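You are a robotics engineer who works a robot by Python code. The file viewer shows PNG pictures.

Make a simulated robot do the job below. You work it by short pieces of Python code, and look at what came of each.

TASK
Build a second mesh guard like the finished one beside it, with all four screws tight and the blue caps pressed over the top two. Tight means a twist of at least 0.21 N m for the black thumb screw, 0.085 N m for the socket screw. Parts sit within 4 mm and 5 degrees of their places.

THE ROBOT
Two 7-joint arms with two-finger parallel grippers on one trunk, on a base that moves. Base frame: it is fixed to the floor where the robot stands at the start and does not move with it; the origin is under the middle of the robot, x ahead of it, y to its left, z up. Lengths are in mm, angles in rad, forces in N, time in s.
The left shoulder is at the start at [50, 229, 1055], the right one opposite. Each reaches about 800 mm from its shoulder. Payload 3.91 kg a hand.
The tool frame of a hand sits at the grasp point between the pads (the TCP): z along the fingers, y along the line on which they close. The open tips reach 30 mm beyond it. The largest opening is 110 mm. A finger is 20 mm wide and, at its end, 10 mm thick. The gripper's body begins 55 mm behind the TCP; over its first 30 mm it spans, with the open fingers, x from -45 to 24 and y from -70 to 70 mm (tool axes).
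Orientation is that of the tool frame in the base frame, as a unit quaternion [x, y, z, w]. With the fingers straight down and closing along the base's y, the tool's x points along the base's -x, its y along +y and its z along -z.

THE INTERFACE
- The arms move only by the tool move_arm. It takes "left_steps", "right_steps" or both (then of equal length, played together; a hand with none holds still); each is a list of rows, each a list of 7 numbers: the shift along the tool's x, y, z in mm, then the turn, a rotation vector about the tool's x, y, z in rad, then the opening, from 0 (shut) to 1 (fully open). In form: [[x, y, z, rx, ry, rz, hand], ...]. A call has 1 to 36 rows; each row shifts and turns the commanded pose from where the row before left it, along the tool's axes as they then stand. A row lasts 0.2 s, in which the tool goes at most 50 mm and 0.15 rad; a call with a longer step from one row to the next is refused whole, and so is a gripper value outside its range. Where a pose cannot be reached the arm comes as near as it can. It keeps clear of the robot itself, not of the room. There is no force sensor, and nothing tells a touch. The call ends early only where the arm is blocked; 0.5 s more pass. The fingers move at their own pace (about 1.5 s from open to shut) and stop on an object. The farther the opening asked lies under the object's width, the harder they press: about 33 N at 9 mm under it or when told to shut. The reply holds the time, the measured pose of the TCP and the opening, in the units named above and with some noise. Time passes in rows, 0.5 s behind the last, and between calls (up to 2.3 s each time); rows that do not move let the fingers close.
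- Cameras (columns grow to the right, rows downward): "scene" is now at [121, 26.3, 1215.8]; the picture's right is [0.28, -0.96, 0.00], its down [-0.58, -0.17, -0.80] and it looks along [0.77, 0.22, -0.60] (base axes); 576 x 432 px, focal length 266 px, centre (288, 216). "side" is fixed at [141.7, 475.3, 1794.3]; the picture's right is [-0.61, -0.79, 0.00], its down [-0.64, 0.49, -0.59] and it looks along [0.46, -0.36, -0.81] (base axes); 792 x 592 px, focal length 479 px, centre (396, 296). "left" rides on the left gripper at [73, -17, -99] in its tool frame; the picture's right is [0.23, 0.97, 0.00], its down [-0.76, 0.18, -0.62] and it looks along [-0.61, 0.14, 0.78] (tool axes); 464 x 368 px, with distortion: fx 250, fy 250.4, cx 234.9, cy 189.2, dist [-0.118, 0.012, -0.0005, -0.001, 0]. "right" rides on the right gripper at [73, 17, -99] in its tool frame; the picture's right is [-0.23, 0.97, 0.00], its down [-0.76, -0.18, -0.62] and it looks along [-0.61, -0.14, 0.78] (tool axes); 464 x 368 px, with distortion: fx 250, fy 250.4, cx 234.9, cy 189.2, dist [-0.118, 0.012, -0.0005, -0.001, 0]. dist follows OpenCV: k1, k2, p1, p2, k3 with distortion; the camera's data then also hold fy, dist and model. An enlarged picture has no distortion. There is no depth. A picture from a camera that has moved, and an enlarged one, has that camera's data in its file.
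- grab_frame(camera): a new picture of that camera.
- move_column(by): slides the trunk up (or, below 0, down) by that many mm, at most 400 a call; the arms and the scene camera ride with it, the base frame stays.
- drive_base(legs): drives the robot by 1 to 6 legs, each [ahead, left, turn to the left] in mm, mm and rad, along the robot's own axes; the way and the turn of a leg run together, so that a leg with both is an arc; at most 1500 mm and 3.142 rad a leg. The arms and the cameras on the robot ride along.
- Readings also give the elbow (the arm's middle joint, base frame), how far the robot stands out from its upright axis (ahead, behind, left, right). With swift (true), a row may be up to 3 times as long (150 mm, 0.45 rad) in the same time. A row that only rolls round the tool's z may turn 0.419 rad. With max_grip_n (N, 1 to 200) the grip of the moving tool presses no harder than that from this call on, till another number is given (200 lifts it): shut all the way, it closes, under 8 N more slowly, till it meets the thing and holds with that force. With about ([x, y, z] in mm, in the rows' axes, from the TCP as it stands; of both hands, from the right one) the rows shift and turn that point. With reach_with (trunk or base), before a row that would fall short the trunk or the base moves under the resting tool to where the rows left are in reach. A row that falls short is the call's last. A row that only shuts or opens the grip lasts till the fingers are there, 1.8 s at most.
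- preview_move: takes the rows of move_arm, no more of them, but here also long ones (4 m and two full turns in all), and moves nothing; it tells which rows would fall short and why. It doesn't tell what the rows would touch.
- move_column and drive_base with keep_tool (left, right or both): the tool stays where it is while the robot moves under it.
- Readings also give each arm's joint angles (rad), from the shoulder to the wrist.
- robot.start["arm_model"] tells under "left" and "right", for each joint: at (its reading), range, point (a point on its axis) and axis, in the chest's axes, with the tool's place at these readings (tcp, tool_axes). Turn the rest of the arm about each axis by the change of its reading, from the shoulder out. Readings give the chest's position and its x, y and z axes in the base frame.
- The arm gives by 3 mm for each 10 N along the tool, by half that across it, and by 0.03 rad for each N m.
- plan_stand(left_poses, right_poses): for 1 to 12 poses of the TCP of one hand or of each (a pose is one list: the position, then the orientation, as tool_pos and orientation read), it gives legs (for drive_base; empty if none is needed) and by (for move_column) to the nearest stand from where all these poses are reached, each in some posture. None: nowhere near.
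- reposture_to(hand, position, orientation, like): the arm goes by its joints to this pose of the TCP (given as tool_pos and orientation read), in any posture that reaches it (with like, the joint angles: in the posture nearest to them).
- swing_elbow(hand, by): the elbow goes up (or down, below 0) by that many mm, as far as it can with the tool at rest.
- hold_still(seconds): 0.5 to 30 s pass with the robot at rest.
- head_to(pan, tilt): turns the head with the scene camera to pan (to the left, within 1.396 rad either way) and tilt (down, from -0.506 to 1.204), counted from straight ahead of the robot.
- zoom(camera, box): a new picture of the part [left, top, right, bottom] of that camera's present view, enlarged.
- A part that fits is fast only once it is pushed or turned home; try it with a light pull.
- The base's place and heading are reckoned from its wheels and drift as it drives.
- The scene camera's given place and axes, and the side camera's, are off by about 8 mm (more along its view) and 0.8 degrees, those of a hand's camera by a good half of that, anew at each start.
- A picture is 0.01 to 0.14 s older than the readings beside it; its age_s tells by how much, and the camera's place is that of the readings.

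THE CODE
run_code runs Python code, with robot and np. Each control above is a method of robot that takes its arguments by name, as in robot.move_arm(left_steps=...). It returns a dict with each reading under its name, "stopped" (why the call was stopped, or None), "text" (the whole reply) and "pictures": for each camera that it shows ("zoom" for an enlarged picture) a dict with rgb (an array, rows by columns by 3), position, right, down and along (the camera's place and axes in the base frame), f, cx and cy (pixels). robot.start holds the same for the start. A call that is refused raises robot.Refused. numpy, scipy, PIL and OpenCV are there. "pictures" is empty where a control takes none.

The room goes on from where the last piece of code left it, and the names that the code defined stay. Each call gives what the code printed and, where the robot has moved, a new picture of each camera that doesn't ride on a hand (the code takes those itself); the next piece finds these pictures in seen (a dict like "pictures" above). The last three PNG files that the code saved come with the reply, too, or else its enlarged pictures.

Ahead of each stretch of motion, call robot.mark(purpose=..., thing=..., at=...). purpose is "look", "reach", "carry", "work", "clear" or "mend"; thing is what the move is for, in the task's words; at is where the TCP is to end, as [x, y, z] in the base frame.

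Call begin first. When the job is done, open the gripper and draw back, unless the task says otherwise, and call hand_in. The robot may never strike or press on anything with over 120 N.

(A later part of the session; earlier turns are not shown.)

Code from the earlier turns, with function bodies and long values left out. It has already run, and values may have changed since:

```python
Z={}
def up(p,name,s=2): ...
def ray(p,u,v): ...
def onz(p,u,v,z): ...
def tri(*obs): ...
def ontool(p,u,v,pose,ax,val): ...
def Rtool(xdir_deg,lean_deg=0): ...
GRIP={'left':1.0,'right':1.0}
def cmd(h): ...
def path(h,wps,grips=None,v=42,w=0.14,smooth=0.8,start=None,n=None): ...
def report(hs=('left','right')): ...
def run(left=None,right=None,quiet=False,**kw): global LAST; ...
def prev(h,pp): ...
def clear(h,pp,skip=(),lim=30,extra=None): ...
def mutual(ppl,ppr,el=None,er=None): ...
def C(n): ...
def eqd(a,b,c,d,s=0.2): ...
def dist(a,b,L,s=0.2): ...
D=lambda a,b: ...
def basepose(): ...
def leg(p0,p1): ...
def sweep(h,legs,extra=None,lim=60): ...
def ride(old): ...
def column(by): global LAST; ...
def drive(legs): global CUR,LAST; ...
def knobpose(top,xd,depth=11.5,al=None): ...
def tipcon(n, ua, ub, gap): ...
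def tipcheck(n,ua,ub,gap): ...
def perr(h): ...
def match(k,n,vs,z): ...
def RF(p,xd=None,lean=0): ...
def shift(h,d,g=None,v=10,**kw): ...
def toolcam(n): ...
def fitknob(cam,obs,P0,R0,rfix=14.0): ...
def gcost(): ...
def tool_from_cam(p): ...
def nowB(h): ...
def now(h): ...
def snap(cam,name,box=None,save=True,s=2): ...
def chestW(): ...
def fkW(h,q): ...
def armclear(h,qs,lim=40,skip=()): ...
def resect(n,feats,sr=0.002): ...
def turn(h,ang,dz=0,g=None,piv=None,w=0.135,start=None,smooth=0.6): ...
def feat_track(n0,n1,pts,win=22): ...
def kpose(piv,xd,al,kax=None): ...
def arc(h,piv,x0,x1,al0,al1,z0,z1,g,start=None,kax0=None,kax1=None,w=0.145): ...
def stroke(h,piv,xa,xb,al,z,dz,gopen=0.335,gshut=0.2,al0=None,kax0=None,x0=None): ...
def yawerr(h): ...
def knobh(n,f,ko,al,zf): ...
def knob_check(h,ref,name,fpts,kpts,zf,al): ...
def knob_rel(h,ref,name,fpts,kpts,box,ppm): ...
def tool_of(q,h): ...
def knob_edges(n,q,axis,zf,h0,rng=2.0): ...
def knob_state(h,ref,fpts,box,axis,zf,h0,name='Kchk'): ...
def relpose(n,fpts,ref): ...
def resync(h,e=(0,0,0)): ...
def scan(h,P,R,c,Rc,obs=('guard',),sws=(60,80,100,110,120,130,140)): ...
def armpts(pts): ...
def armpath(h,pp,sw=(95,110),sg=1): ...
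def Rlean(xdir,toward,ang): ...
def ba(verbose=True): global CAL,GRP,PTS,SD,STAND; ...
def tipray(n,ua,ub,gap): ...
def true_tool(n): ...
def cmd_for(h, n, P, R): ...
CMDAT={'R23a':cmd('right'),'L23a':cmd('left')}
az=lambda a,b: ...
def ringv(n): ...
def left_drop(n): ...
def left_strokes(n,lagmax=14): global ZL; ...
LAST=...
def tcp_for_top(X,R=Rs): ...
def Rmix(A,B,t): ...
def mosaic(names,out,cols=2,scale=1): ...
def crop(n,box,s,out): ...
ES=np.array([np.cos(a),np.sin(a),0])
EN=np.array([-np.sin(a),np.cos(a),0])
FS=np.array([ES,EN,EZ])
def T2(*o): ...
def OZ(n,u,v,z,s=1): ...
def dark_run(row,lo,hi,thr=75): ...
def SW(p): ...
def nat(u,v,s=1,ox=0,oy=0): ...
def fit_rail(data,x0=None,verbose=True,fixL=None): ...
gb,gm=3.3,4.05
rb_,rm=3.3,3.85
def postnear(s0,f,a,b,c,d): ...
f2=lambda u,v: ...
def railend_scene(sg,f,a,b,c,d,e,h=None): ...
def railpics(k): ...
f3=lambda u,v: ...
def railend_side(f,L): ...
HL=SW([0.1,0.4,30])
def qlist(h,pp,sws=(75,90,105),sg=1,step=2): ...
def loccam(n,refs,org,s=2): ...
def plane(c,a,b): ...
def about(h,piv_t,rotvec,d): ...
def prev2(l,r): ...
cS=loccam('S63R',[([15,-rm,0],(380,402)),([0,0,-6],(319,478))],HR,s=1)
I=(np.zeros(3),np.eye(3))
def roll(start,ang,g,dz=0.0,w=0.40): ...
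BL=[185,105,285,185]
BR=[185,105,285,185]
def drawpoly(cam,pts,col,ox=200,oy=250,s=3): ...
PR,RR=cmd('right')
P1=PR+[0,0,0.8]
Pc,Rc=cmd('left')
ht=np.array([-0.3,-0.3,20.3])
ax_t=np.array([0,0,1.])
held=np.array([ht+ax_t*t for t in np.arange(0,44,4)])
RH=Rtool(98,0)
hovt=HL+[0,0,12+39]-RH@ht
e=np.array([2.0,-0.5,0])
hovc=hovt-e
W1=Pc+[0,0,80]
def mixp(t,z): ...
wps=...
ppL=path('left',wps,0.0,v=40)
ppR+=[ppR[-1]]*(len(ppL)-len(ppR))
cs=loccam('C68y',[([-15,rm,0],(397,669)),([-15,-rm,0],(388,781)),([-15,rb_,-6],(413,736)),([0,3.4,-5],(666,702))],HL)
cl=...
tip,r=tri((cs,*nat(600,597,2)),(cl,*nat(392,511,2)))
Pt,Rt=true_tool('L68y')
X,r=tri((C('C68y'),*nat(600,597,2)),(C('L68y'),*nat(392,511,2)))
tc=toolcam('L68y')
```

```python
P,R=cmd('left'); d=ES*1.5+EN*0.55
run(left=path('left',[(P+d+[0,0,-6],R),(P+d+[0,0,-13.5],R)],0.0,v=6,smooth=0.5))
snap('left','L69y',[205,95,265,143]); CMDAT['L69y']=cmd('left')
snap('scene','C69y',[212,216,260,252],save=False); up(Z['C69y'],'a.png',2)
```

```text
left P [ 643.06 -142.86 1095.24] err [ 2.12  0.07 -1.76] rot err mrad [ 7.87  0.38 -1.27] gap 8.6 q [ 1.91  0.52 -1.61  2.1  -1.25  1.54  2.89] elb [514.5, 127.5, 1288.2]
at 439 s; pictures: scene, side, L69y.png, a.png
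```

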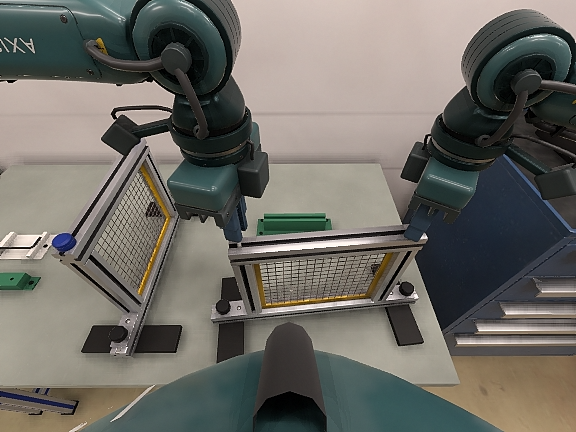

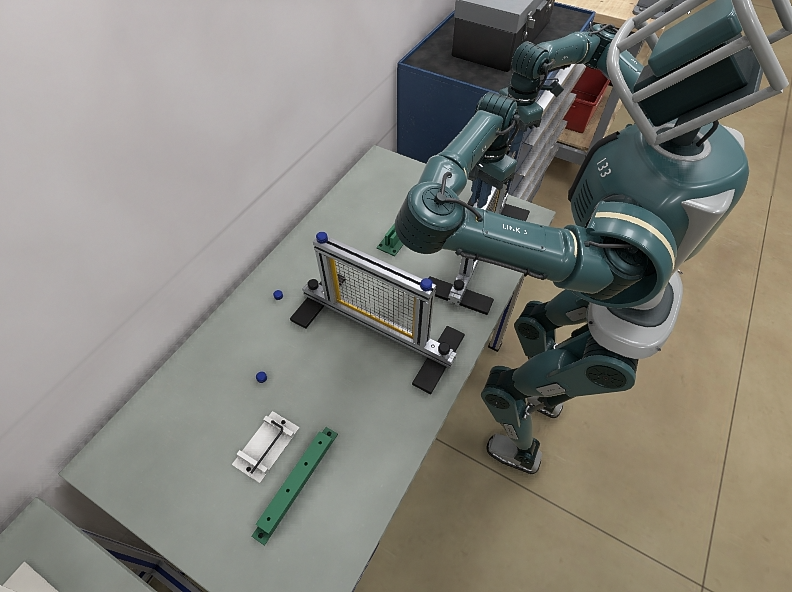

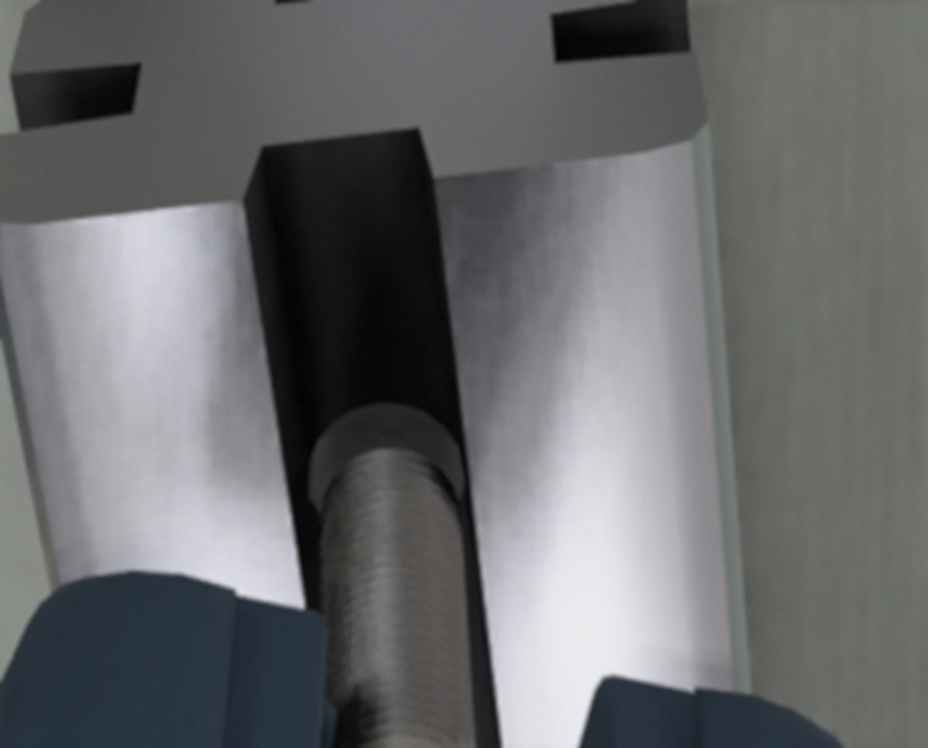

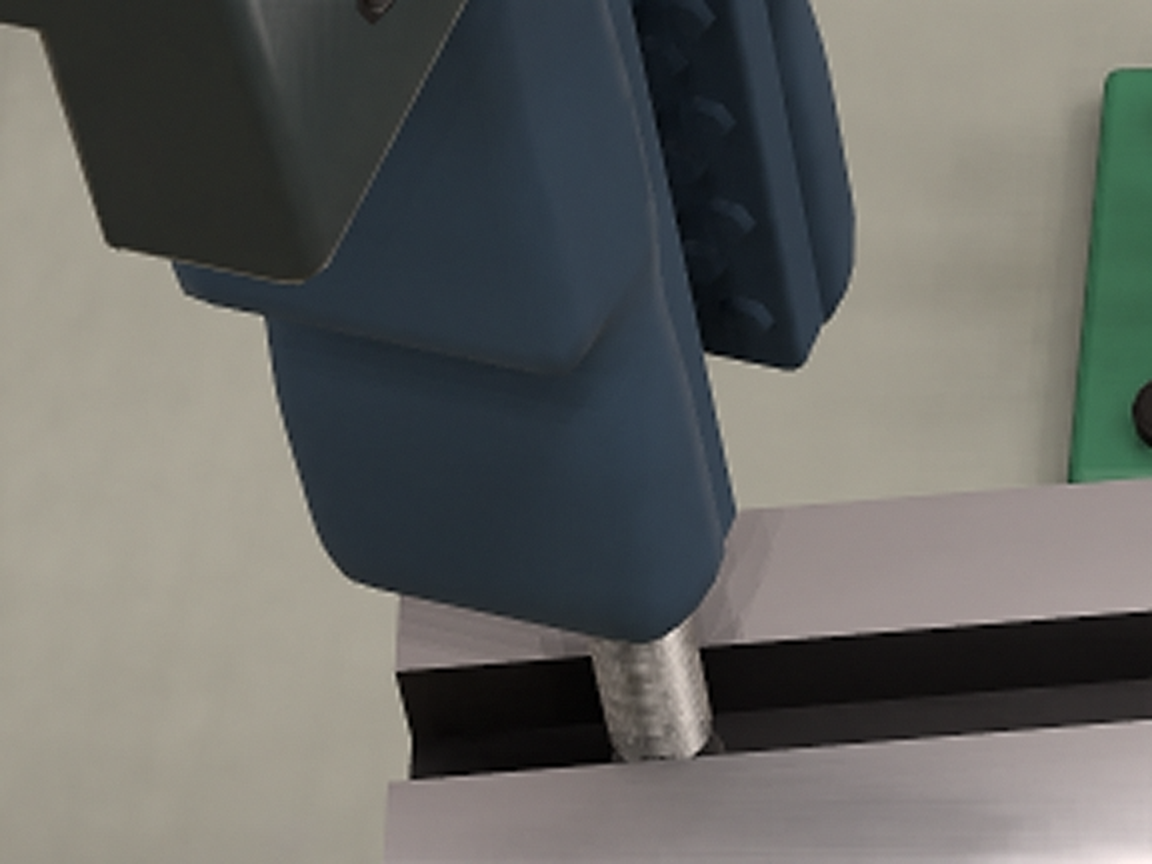

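```python
cs=loccam('C69y',[([-15,rm,0],(397,672)),([-15,-rm,0],(387,783)),([-15,rb_,-6],(413,738))],HL)
cl=loccam('L69y',[([0,0,-6],(387,476)),([-15,rm,0],(434,179)),([-15,-rm,0],(243,201)),([-15,-rb_,-6],(262,147)),([-15,rb_,-6],(419,128))],HL)
tip,r=tri((cs,*nat(659,722,2)),(cl,*nat(392,511,2))); print('tip ring',FS@(tip-HL),r)
```

```text
C69y shift mm [-0.22  0.06] res mm 0.13
L69y shift mm [ 0.3  -0.25] res mm 0.1
tip ring [-0.13  0.22 -2.16] [0.07 0.07]
at 439 s; pictures: none, as the robot has not moved
```

```python
P,R=cmd('left'); d=-ES*0.3-EN*1.0
run(left=path('left',[(P+[0,0,-9],R),(P+d+[0,0,-27.4],R)],0.0,v=6,smooth=0.5))
snap('left','L70z',BL); CMDAT['L70z']=cmd('left')
snap('scene','C70L',[205,222,277,276],save=False); up(Z['C70L'],'a.png',2)
```

```text
left P [ 641.45 -144.69 1069.17] err [ 1.53 -1.56 -0.43] rot err mrad [9.01 0.34 0.14] gap 8.7 q [ 1.87  0.52 -1.65  2.13 -1.32  1.5   2.91] elb [517.2, 128.6, 1273.6]
at 440 s; pictures: scene, side, L70z.png, a.png
```

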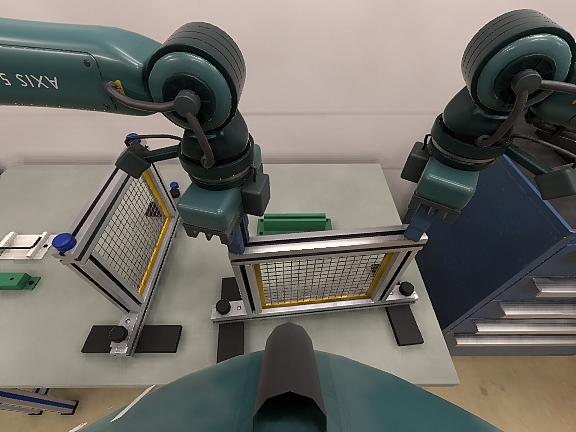

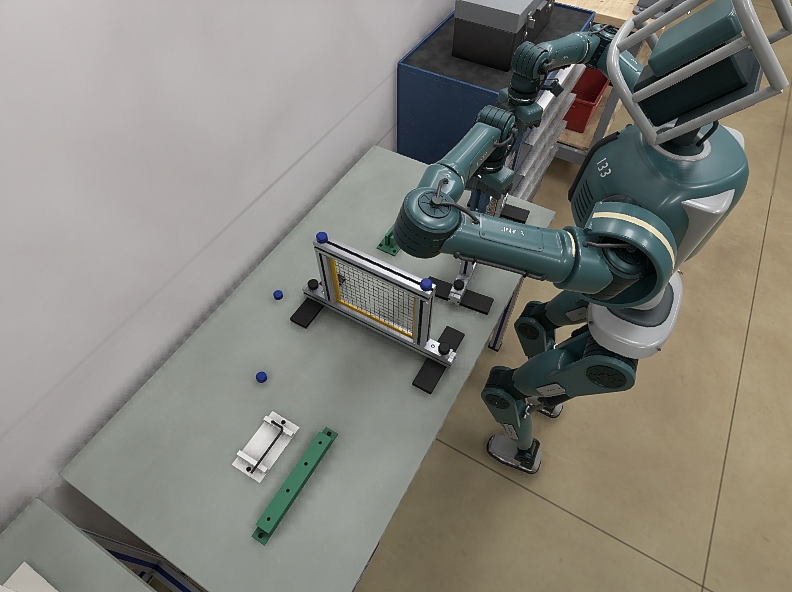

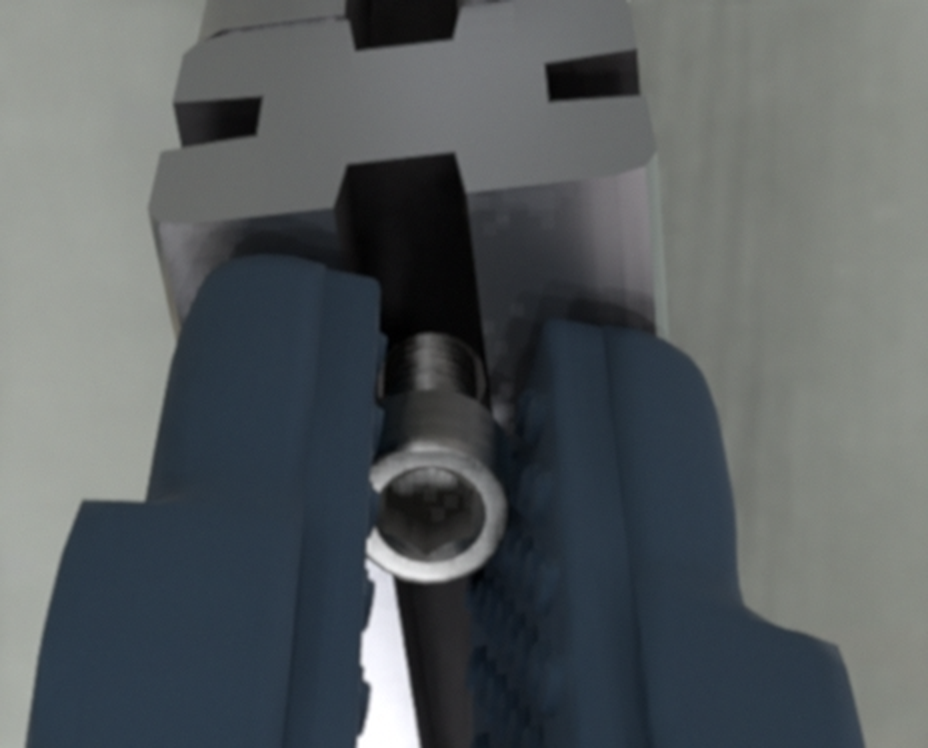

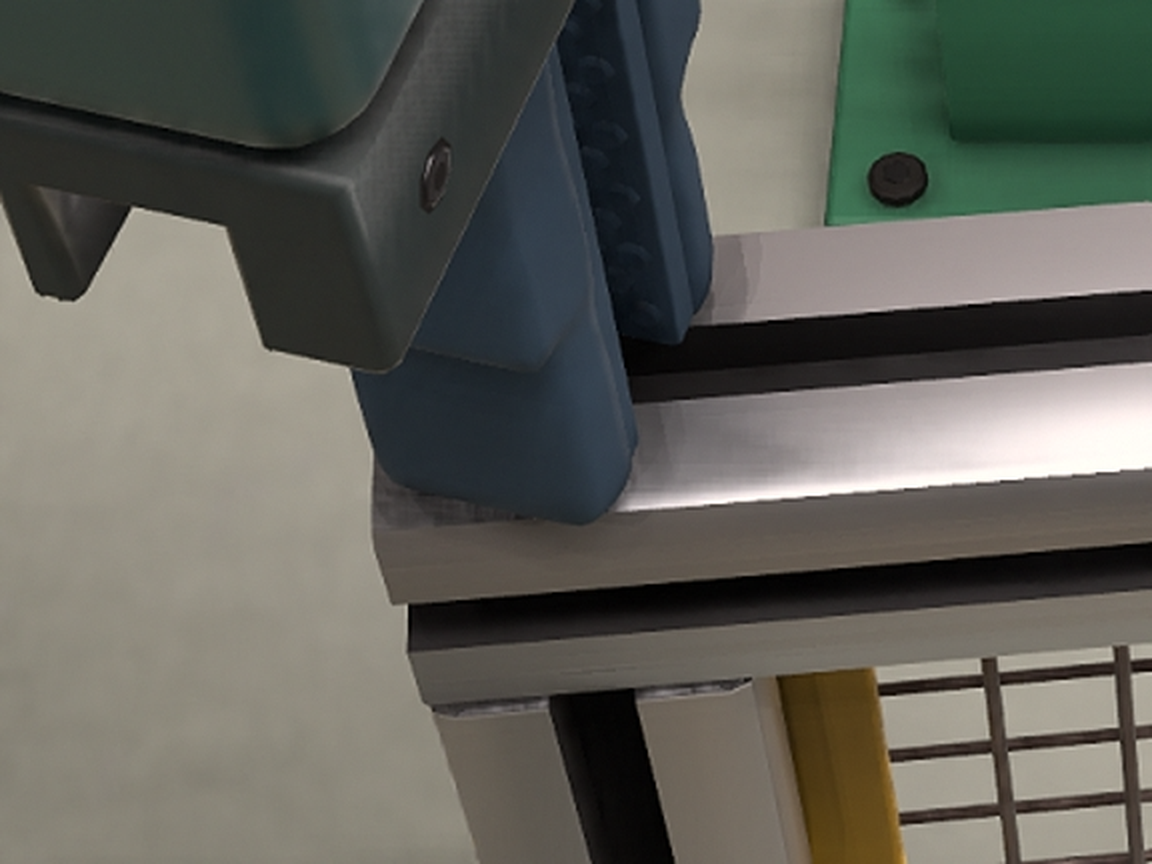

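```python
def head_h(n,org,refs,uv_,axis=(0,0)):
    c=loccam(n,refs,org); o,d=ray(c,*nat(*uv_,2)); o=FS@(o-org); d=FS@d
    t=((axis[0]-o[0])*d[0]+(axis[1]-o[1])*d[1])/(d[0]**2+d[1]**2); X=o+t*d; print('head',np.round(X,2)); return X
head_h('L70z',HL,[([-15,rm,0],(466,193)),([-15,-rm,0],(335,208)),([-15,-rb_,-6],(347,166)),([-15,rb_,-6],(455,153))],(430,514))
P,R=cmd('left'); pp=roll((P,R),5.7,0.0)
mutual(pp,[cmd('right')+(0.18,)]); clear('left',pp,lim=40); prev('left',pp)
```

```text
L70z shift mm [1.9  0.74] res mm 0.09
head [-0.02 -0.19  9.69]
hands apart 90.9 8
clear {('fing', 'panel'): (25.6, 13), ('fing', 'toprail'): (0.4, 14), ('fing', 'postL'): (30.4, 0)}
every row is in reach
at 440 s; pictures: scene, side
```

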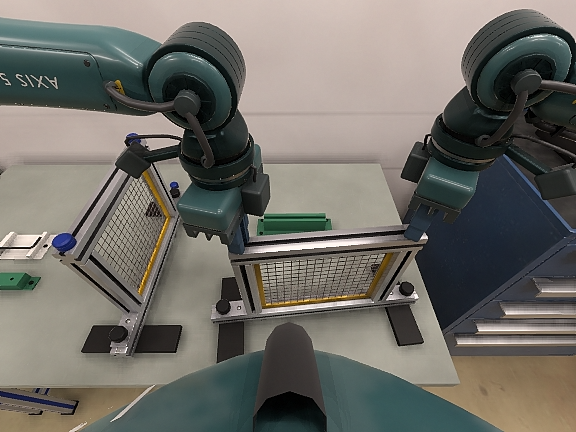

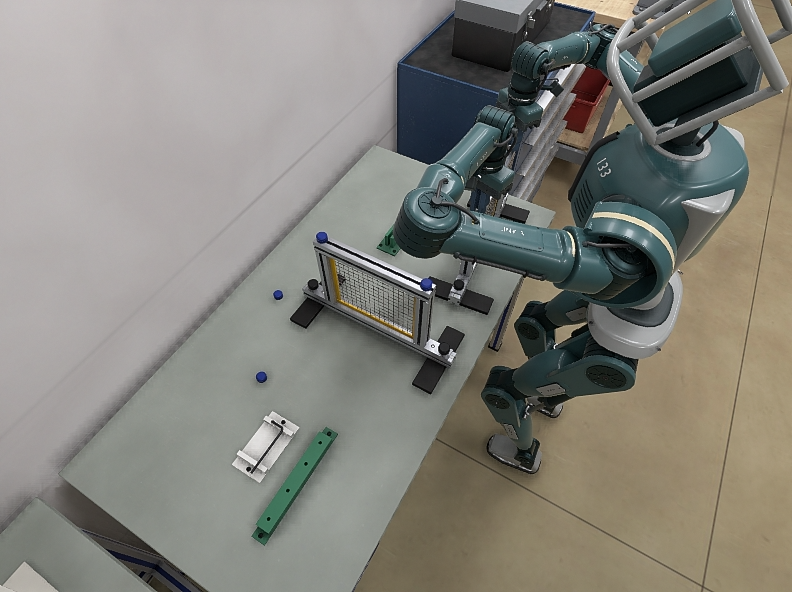

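```python
robot.mark(purpose='work',thing='socket screw (left), run it in',at=[float(x) for x in now('left')[0]-[0,0,1]])
run(left=pp); print(yawerr('left'))
snap('left','L71z',BL); CMDAT['L71z']=cmd('left')
snap('scene','C71L',[205,222,277,276],save=False); up(Z['C71L'],'a.png',2)
```

```text
left P [ 641.76 -143.43 1068.77] err [ 1.84 -0.3  -0.83] rot err mrad [ 3.77 -3.75  2.46] gap 8.7 q [ 1.55  0.51 -1.35  2.14 -1.47  1.76 -2.74] elb [533.4, 127.4, 1199.5]
(np.float64(2.4582343634767585), np.float64(2.6686739131654487))
at 443 s; pictures: scene, side, L71z.png, a.png
```

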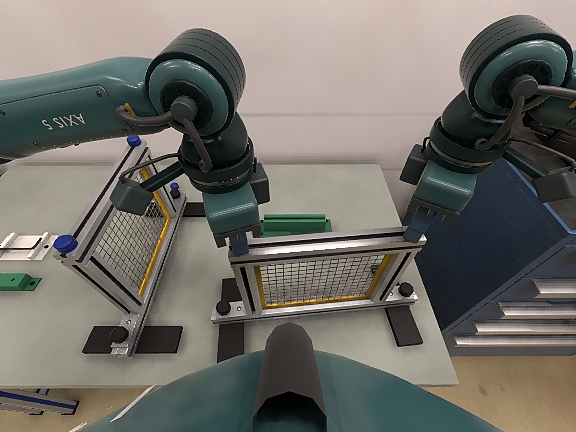

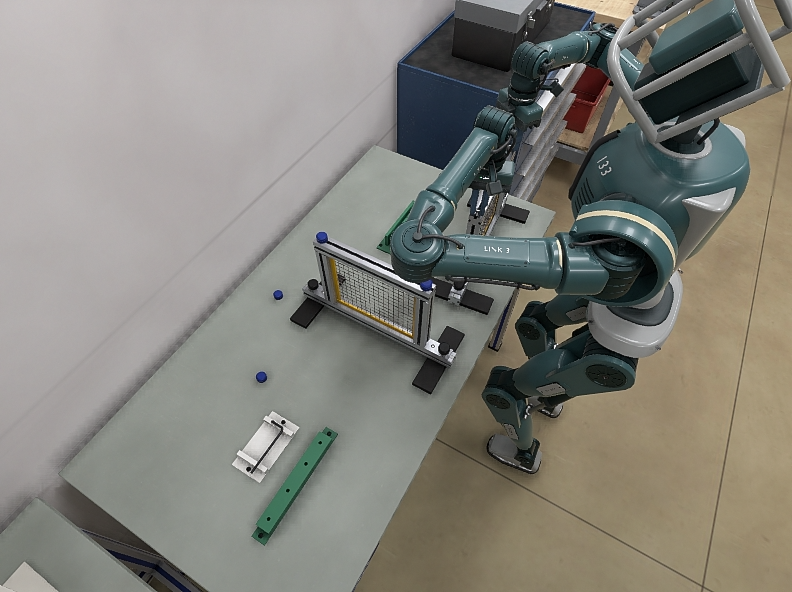

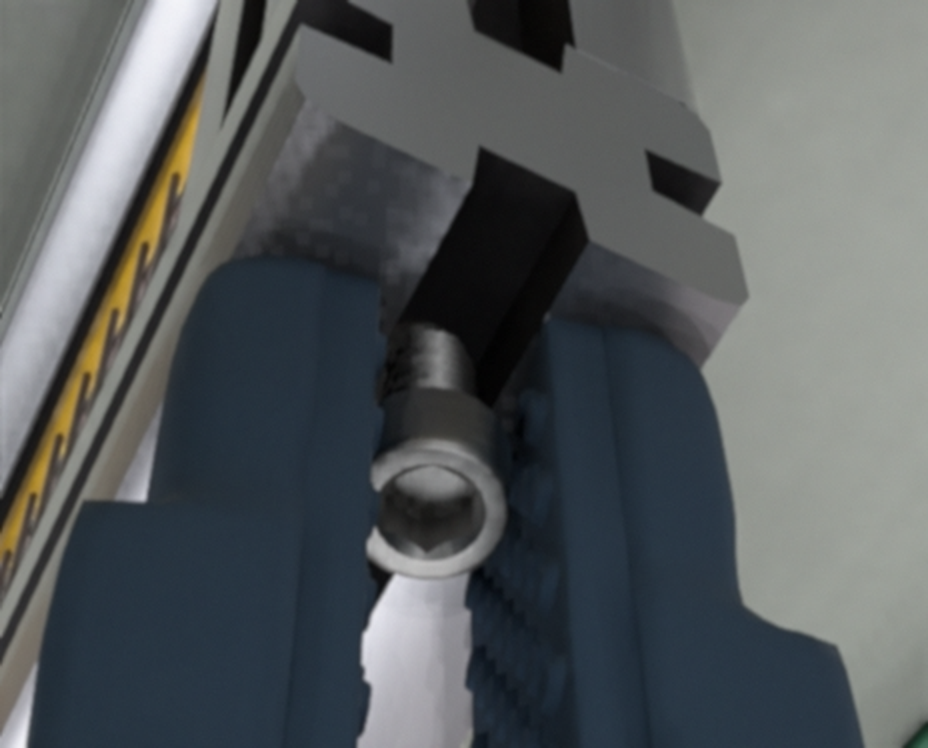

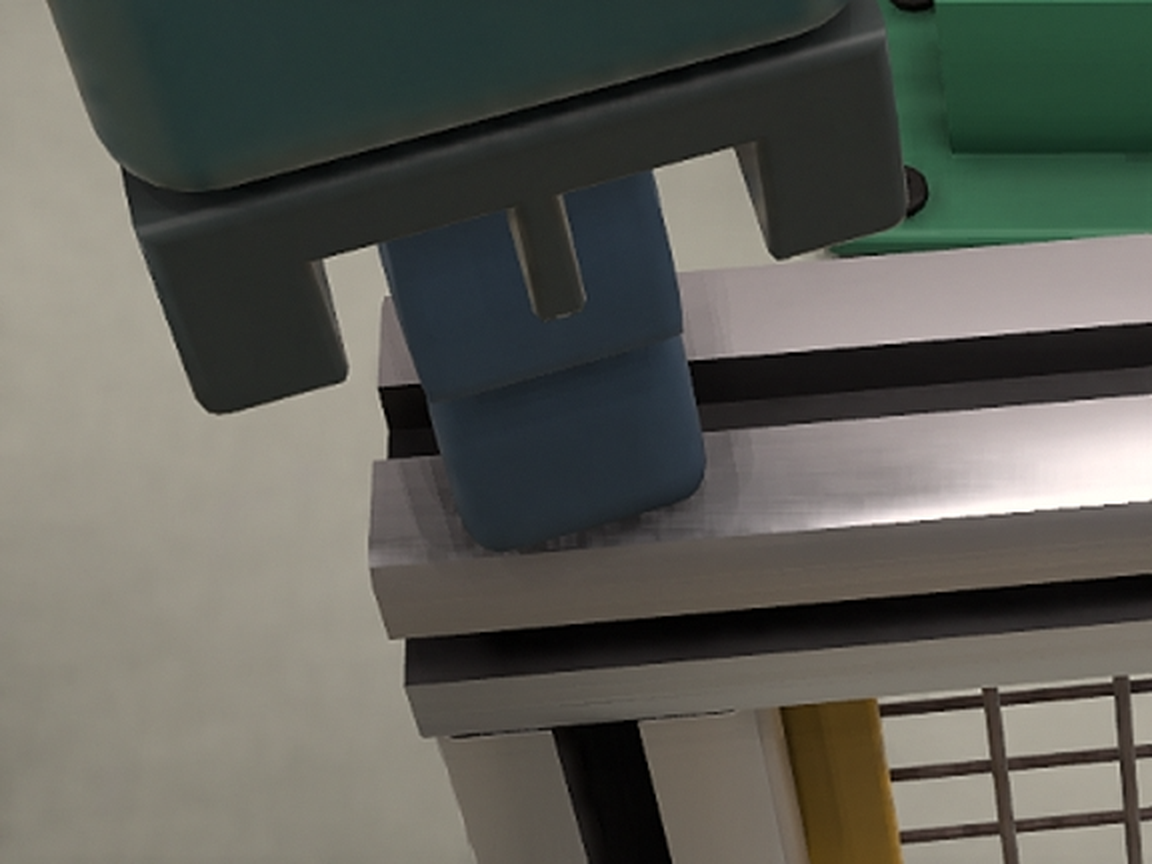

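```python
P,R=cmd('left'); P1=P+[0,0,0.6]
run(left=[(P1,R,0.0),(P1,R,0.18)])
snap('left','L72z',BL); CMDAT['L72z']=cmd('left')
snap('scene','C72L',[205,222,277,276],save=False); up(Z['C72L'],'a.png',2)
snap('side','S72L',[450,195,503,235])
```

```text
left P [ 640.63 -143.64 1068.59] err [ 0.71 -0.51 -1.61] rot err mrad [ 2.63 -0.13  0.71] gap 19.2 q [ 1.55  0.5  -1.34  2.14 -1.46  1.76 -2.74] elb [533.4, 127.4, 1199.5]
at 444 s; pictures: scene, side, L72z.png, a.png, S72L.png
```

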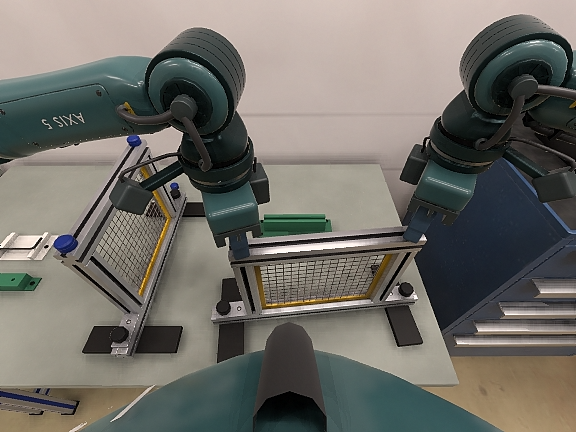

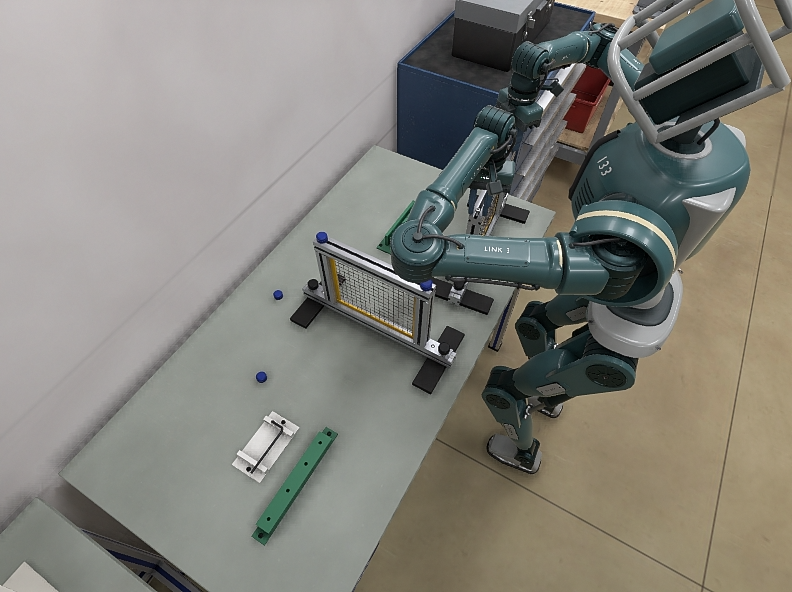

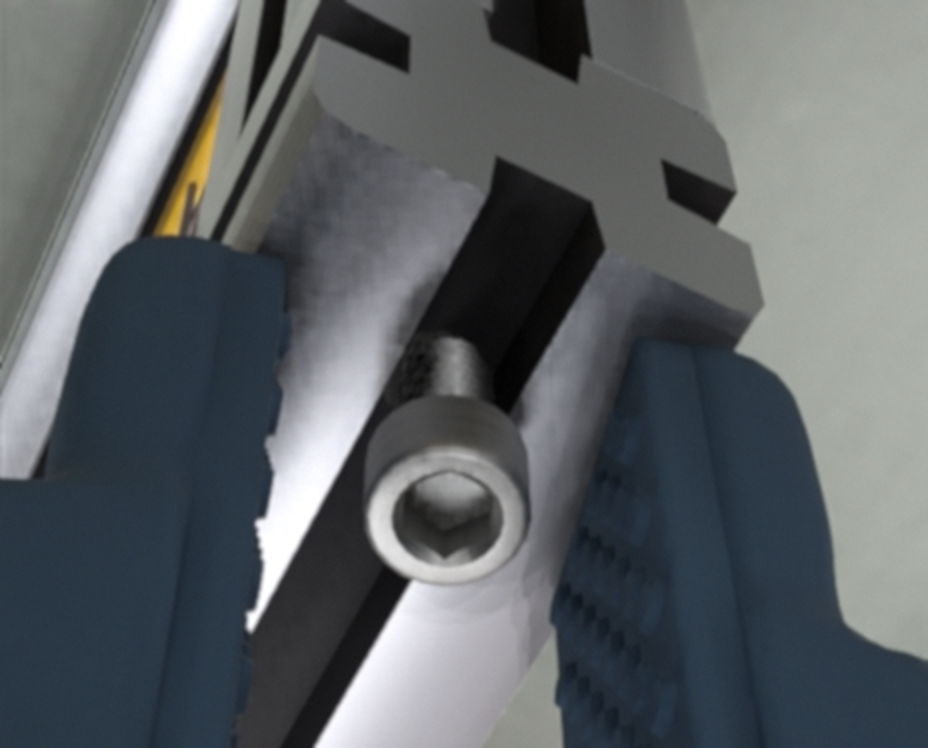

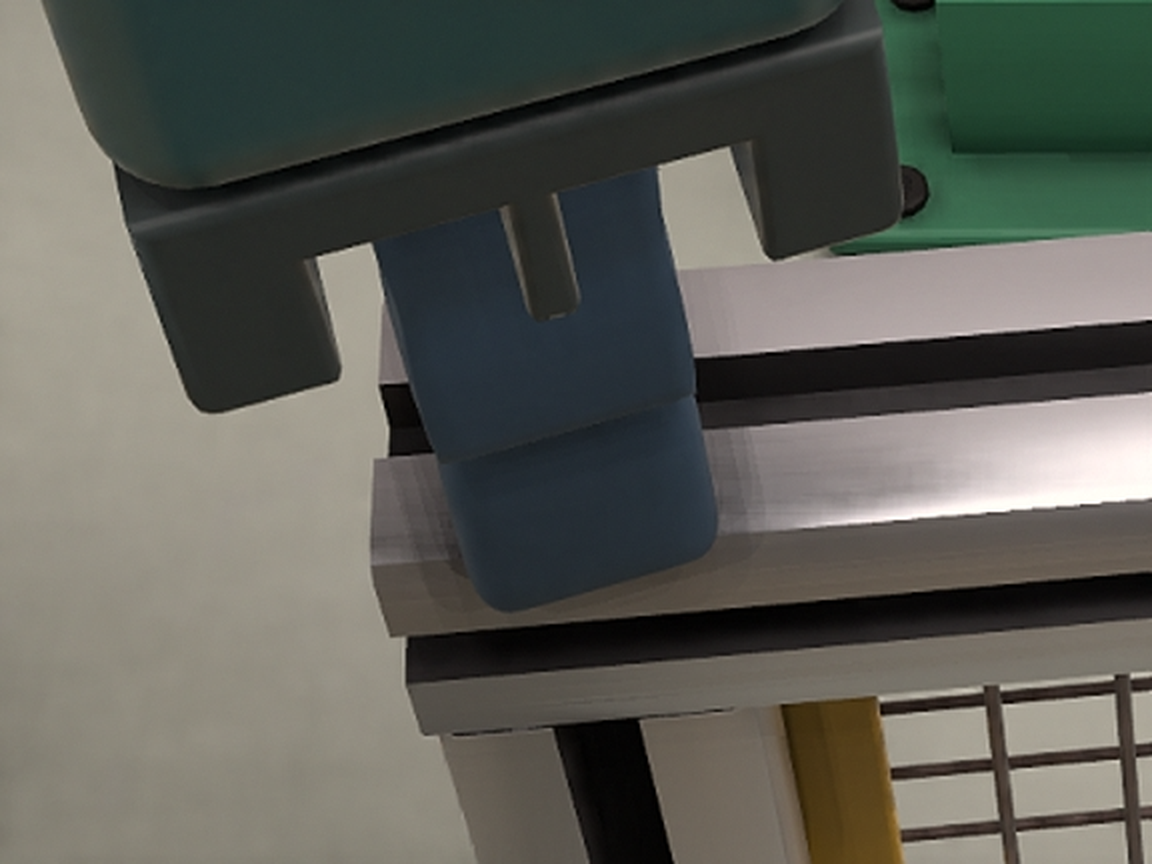

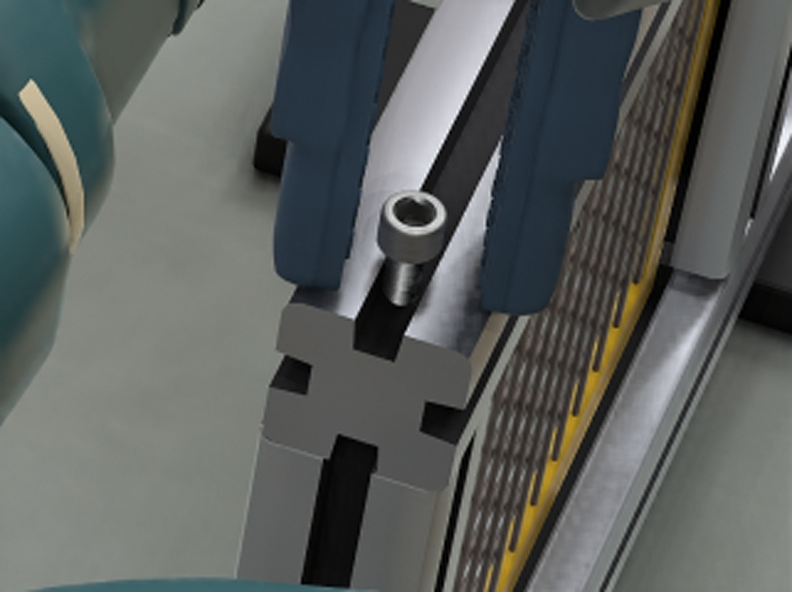

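```python
O30=SW([0,0,30])
f1=lambda u,v:(u,v)
cS2=loccam('S72L',[([-15,gm,-30.2],(322.3,457.3))],O30,s=1)
for nm,(u,v),z in(('mouth far',(355,319),0),('mouth near',(405,333),0)): print(nm,FS@(onz(cS2,u,v,O30[2]+z)-O30))
off=np.array([0.3,-1.0,0])
cl=loccam('L72z',[(off+[-15,rm,0],(605,250)),(off+[-15,-rb_,-6],(497,157)),(off+[-15,rb_,-6],(593,203))],O30)
X,r=tri((cS2,414,212),(cl,*nat(446,514,2))); print('head',FS@(X-O30),r)
for z in(10,10.9): print(z,FS@(onz(cS2,414,212,O30[2]+z)-O30))
print('shank at hole',FS@(onz(cS2,401,292,O30[2]-6)-O30))
crop('S72L',(230,150,560,520),3,'a.png')
# the same for the right screw, from the earlier side pictures
for n,uvh in(('S63R',(334,391)),('S67R',(335,395))):
    for z in(10,10.9): print(n,z,FS@(onz(cS,*uvh,O30[2]+z)-SW([249,0,30])))
```

```text
S72L shift mm [-0.41 -0.16] res mm 0.0
mouth far [-15.16   2.98   0.  ]
mouth near [-14.83  -4.76  -0.  ]
L72z shift mm [ 0.34 -0.06] res mm 0.12
head [0.42 0.13 9.09] [0.26 0.26]
10 [-0.39  0.21 10.  ]
10.9 [-1.32  0.02 10.9 ]
shank at hole [-0.89 -0.26 -6.  ]
S63R 10 [ 1.13  1.05 10.  ]
S63R 10.9 [-0.1   0.87 10.9 ]
S67R 10 [ 0.25  0.63 10.  ]
S67R 10.9 [-0.98  0.44 10.9 ]
at 444 s; pictures: a.png
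```

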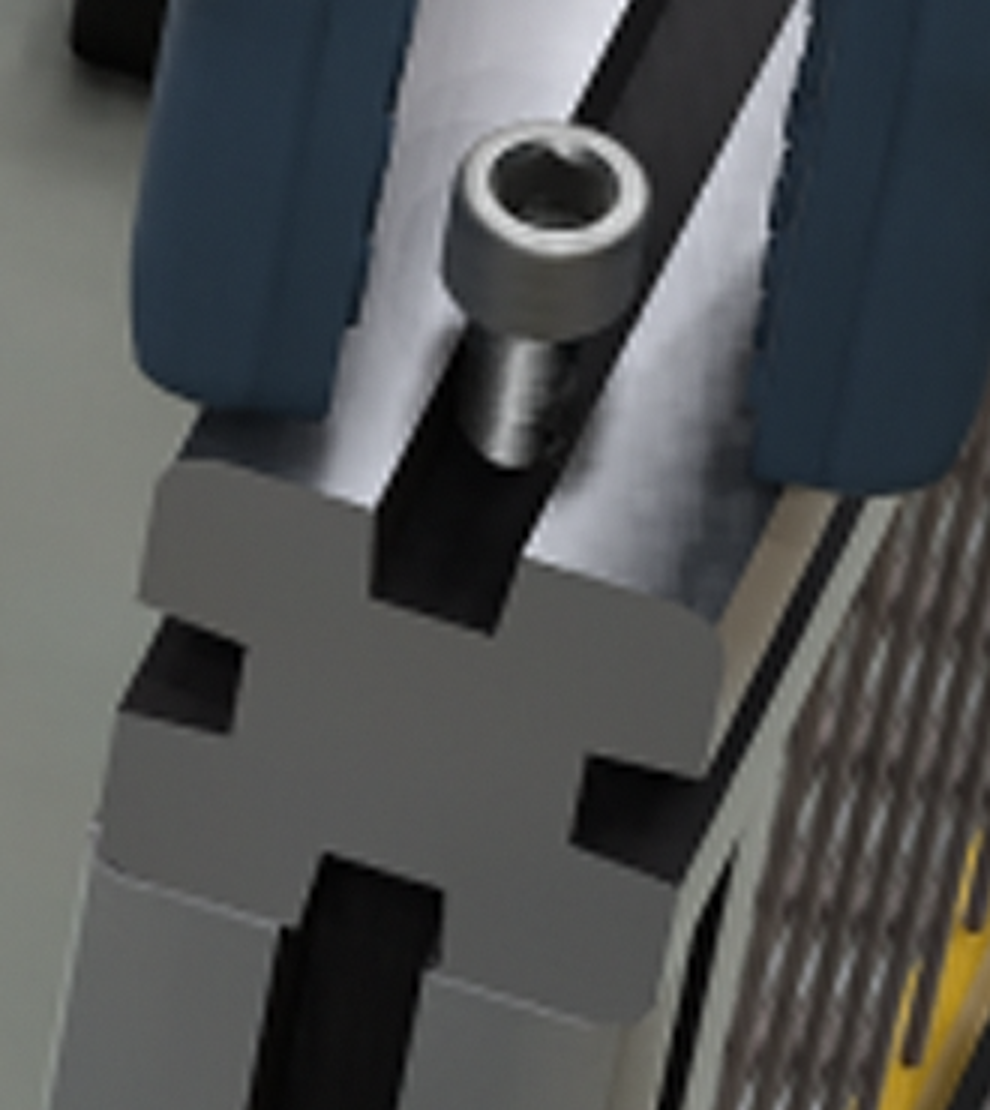

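```python
def on_vert(c,u,v,org,sn):
    o,d=ray(c,u,v); o=FS@(o-org); d=FS@d; t=((sn[0]-o[0])*d[0]+(sn[1]-o[1])*d[1])/(d[0]**2+d[1]**2); return o+t*d
print('L far',on_vert(cS2,338,288.7,O30,(-12,7.3)),'near',on_vert(cS2,482,309,O30,(-7.3,-13.1)))
# right hand in S67R: xdir -66, head 1.5 mm to -y of the pads' centre
print('R far',on_vert(cS,251,443,SW([249,0,30]),(-9.3,9.9)),'near',on_vert(cS,383,486,SW([249,0,30]),(-10.7,-11.6)))
snap('right','R72z',BR); CMDAT['R72z']=cmd('right')
for n,u in(('R65z',(435,528)),('R66z',(436,524)),('R67z',(409,526)),('R68z',(418,527))): print(n,ontool(toolcam(n),*nat(*u,2),I,2,21))
for n,u in(('L70z',(430,514)),('L71z',(430,509)),('L72z',(446,514))): print(n,ontool(toolcam(n),*nat(*u,2),I,2,20.5))
report()
```

```text
L far [-11.94   7.02   1.72] near [ -7.14 -13.97   1.82]
R far [-9.35 10.21  4.66] near [-10.72 -11.43   4.47]
R65z [-0.9  0.6 21. ]
R66z [-0.64  0.72 21.  ]
R67z [-0.42 -0.88 21.  ]
R68z [-0.61 -0.37 21.  ]
L70z [-0.71 -0.07 20.5 ]
L71z [-0.38 -0.14 20.5 ]
L72z [-0.51  0.84 20.5 ]
left P [ 640.63 -143.64 1068.59] err [ 0.71 -0.51 -1.61] rot err mrad [ 2.63 -0.13  0.71] gap 19.2 q [ 1.55  0.5  -1.34  2.14 -1.46  1.76 -2.74] elb [533.4, 127.4, 1199.5]
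right P [ 757.29 -361.94 1069.61] err [-0.82  0.23  0.51] rot err mrad [ 4.73  0.65 -2.39] gap 19.5 q [ 1.51  0.89 -1.28  2.19 -1.46  1.78 -2.85] elb [783.2, -651.9, 1193.7]
at 444 s; pictures: R72z.png
```

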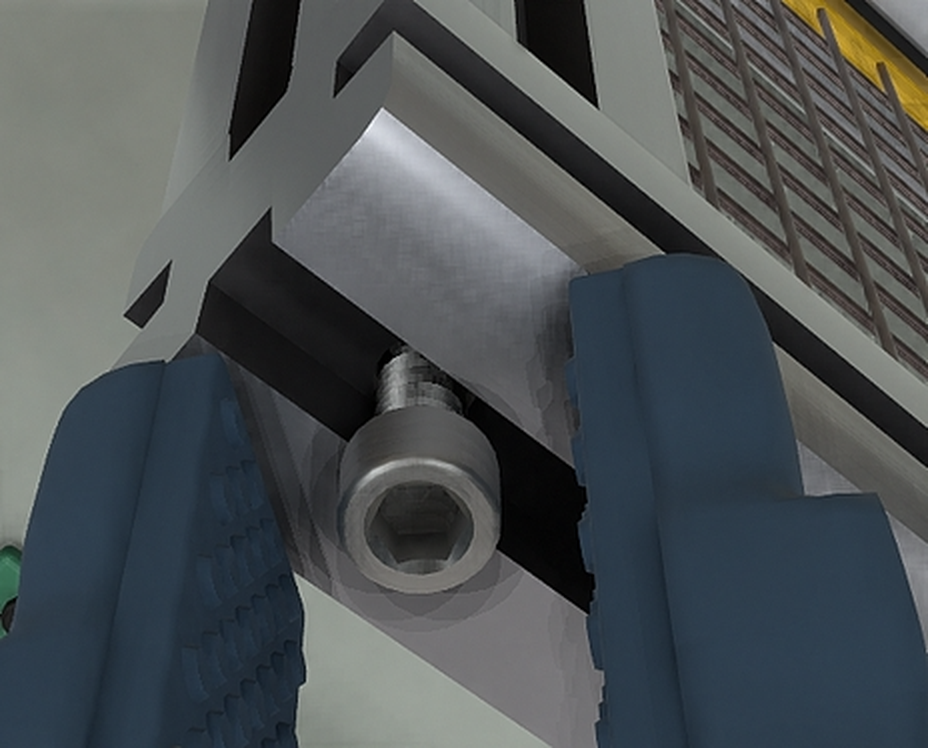

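```python
NSTR={'left':1,'right':1}
def cw_stroke(h,d=(0,0,0),ang=5.7,back=0.0,tag=''):
    """optionally wind back open by `back`, shift by d, close, turn clockwise by ang"""
    P,R=cmd(h); pp=[]; g=0.18
    if back:
        if GRIP[h]<0.1: pp.append((P,R,g))
        pp+=roll((P,R),-back,g); P,R=pp[-1][:2]
    if np.any(d): P=P+np.array(d,float); pp.append((P,R,g))
    pp.append((P,R,0.0)); pp+=roll((P,R),ang,0.0)
    run(**{h:pp}); NSTR[h]+=1; print('stroke',NSTR[h],'yaw lag',np.round(yawerr(h),1))
robot.mark(purpose='work',thing='socket screw (right), run it in',at=[float(x) for x in now('right')[0]-[0,0,2]])
cw_stroke('right',(1.1,0.74,-2.0))
snap('right','R73z',BR); snap('side','S73R',[492,122,536,155])
```

```text
right P [ 757.69 -362.18 1068.43] err [-1.52 -0.75  1.33] rot err mrad [2.7  1.89 1.1 ] gap 8.4 q [ 1.72  0.91 -1.52  2.19 -1.39  1.65  2.82] elb [779.8, -656.7, 1227.3]
stroke 2 yaw lag [1.1 0.8]
at 448 s; pictures: scene, side, R73z.png, S73R.png
```

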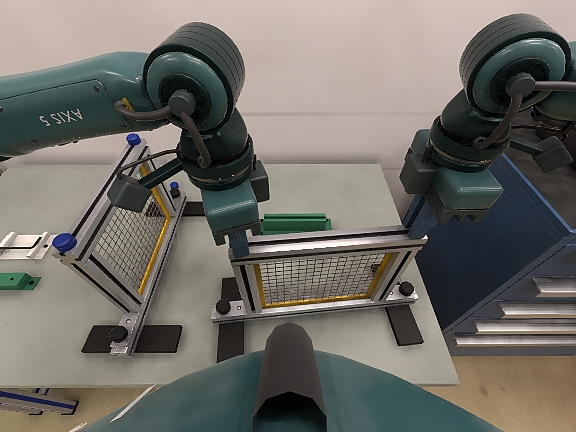

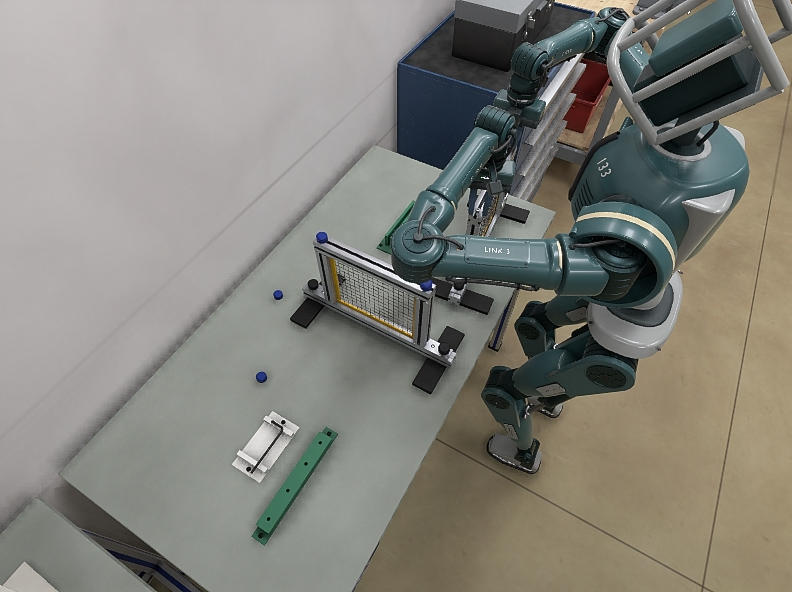

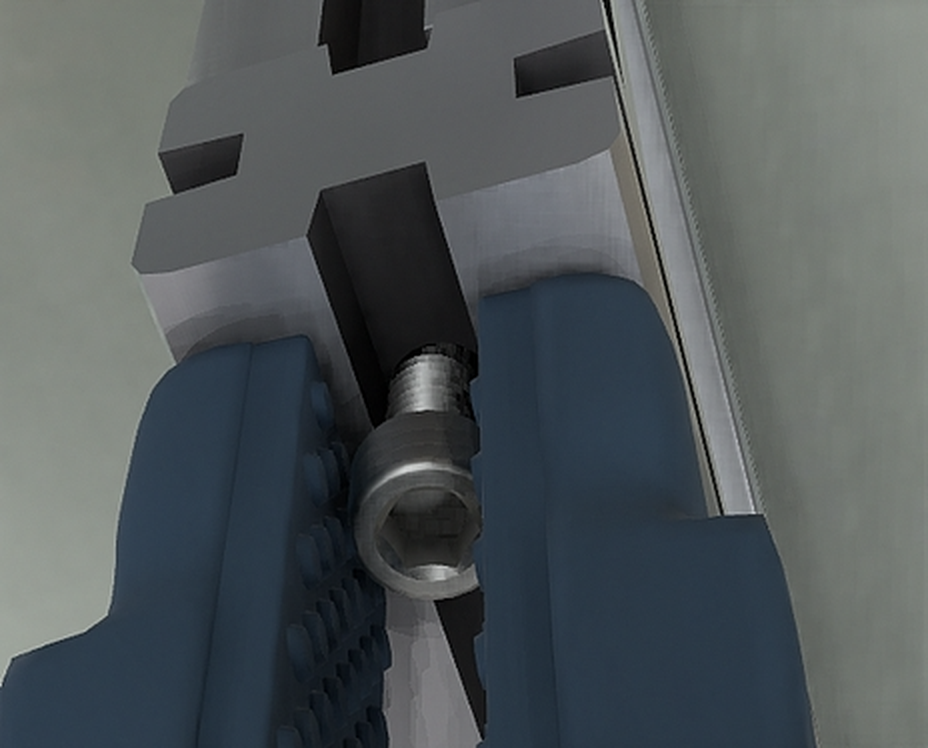

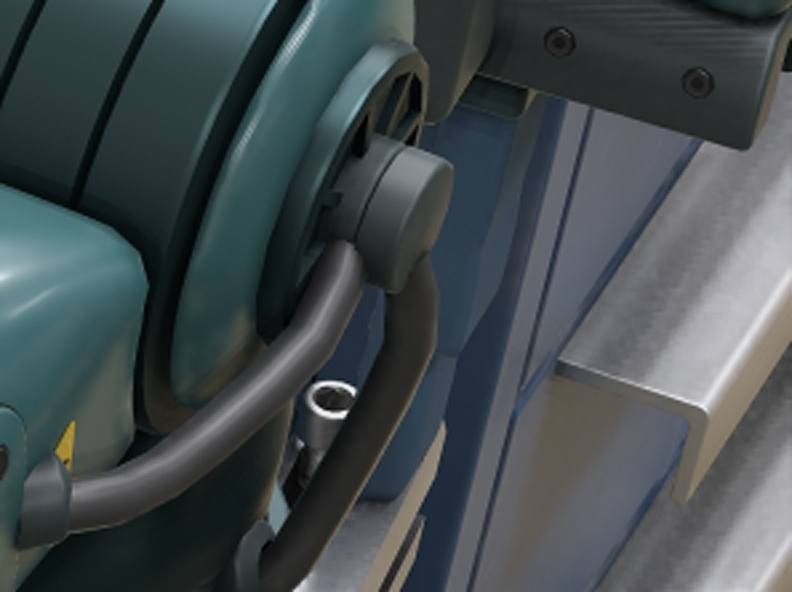

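```python
cw_stroke('right',back=5.7)
snap('right','R74z',BR,save=False); snap('side','S74R',[492,122,536,155],save=False)
if not LAST['stopped']:
    cw_stroke('right',back=5.7)
    snap('right','R75z',BR,save=False); snap('side','S75R',[492,122,536,155],save=False)
    mosaic(['R74z','R75z'],'m1.png',scale=1.5); mosaic(['S74R','S75R'],'m2.png')
```

```text
right P [ 757.5  -362.12 1068.45] err [-1.71 -0.69  1.35] rot err mrad [ 3.64 -1.3   3.8 ] gap 8.1 q [ 1.73  0.91 -1.52  2.19 -1.39  1.66  2.82] elb [778.7, -660.2, 1231.4]
stroke 3 yaw lag [3.8 3.5]
right P [ 758.68 -360.48 1067.63] err [-0.53  0.96  0.53] rot err mrad [0.18 1.14 3.83] gap 8.7 q [ 1.72  0.91 -1.5   2.19 -1.39  1.67  2.82] elb [777.1, -657.5, 1227.2]
stroke 4 yaw lag [3.8 3.5]
at 464 s; pictures: scene, side, m1.png, m2.png
```

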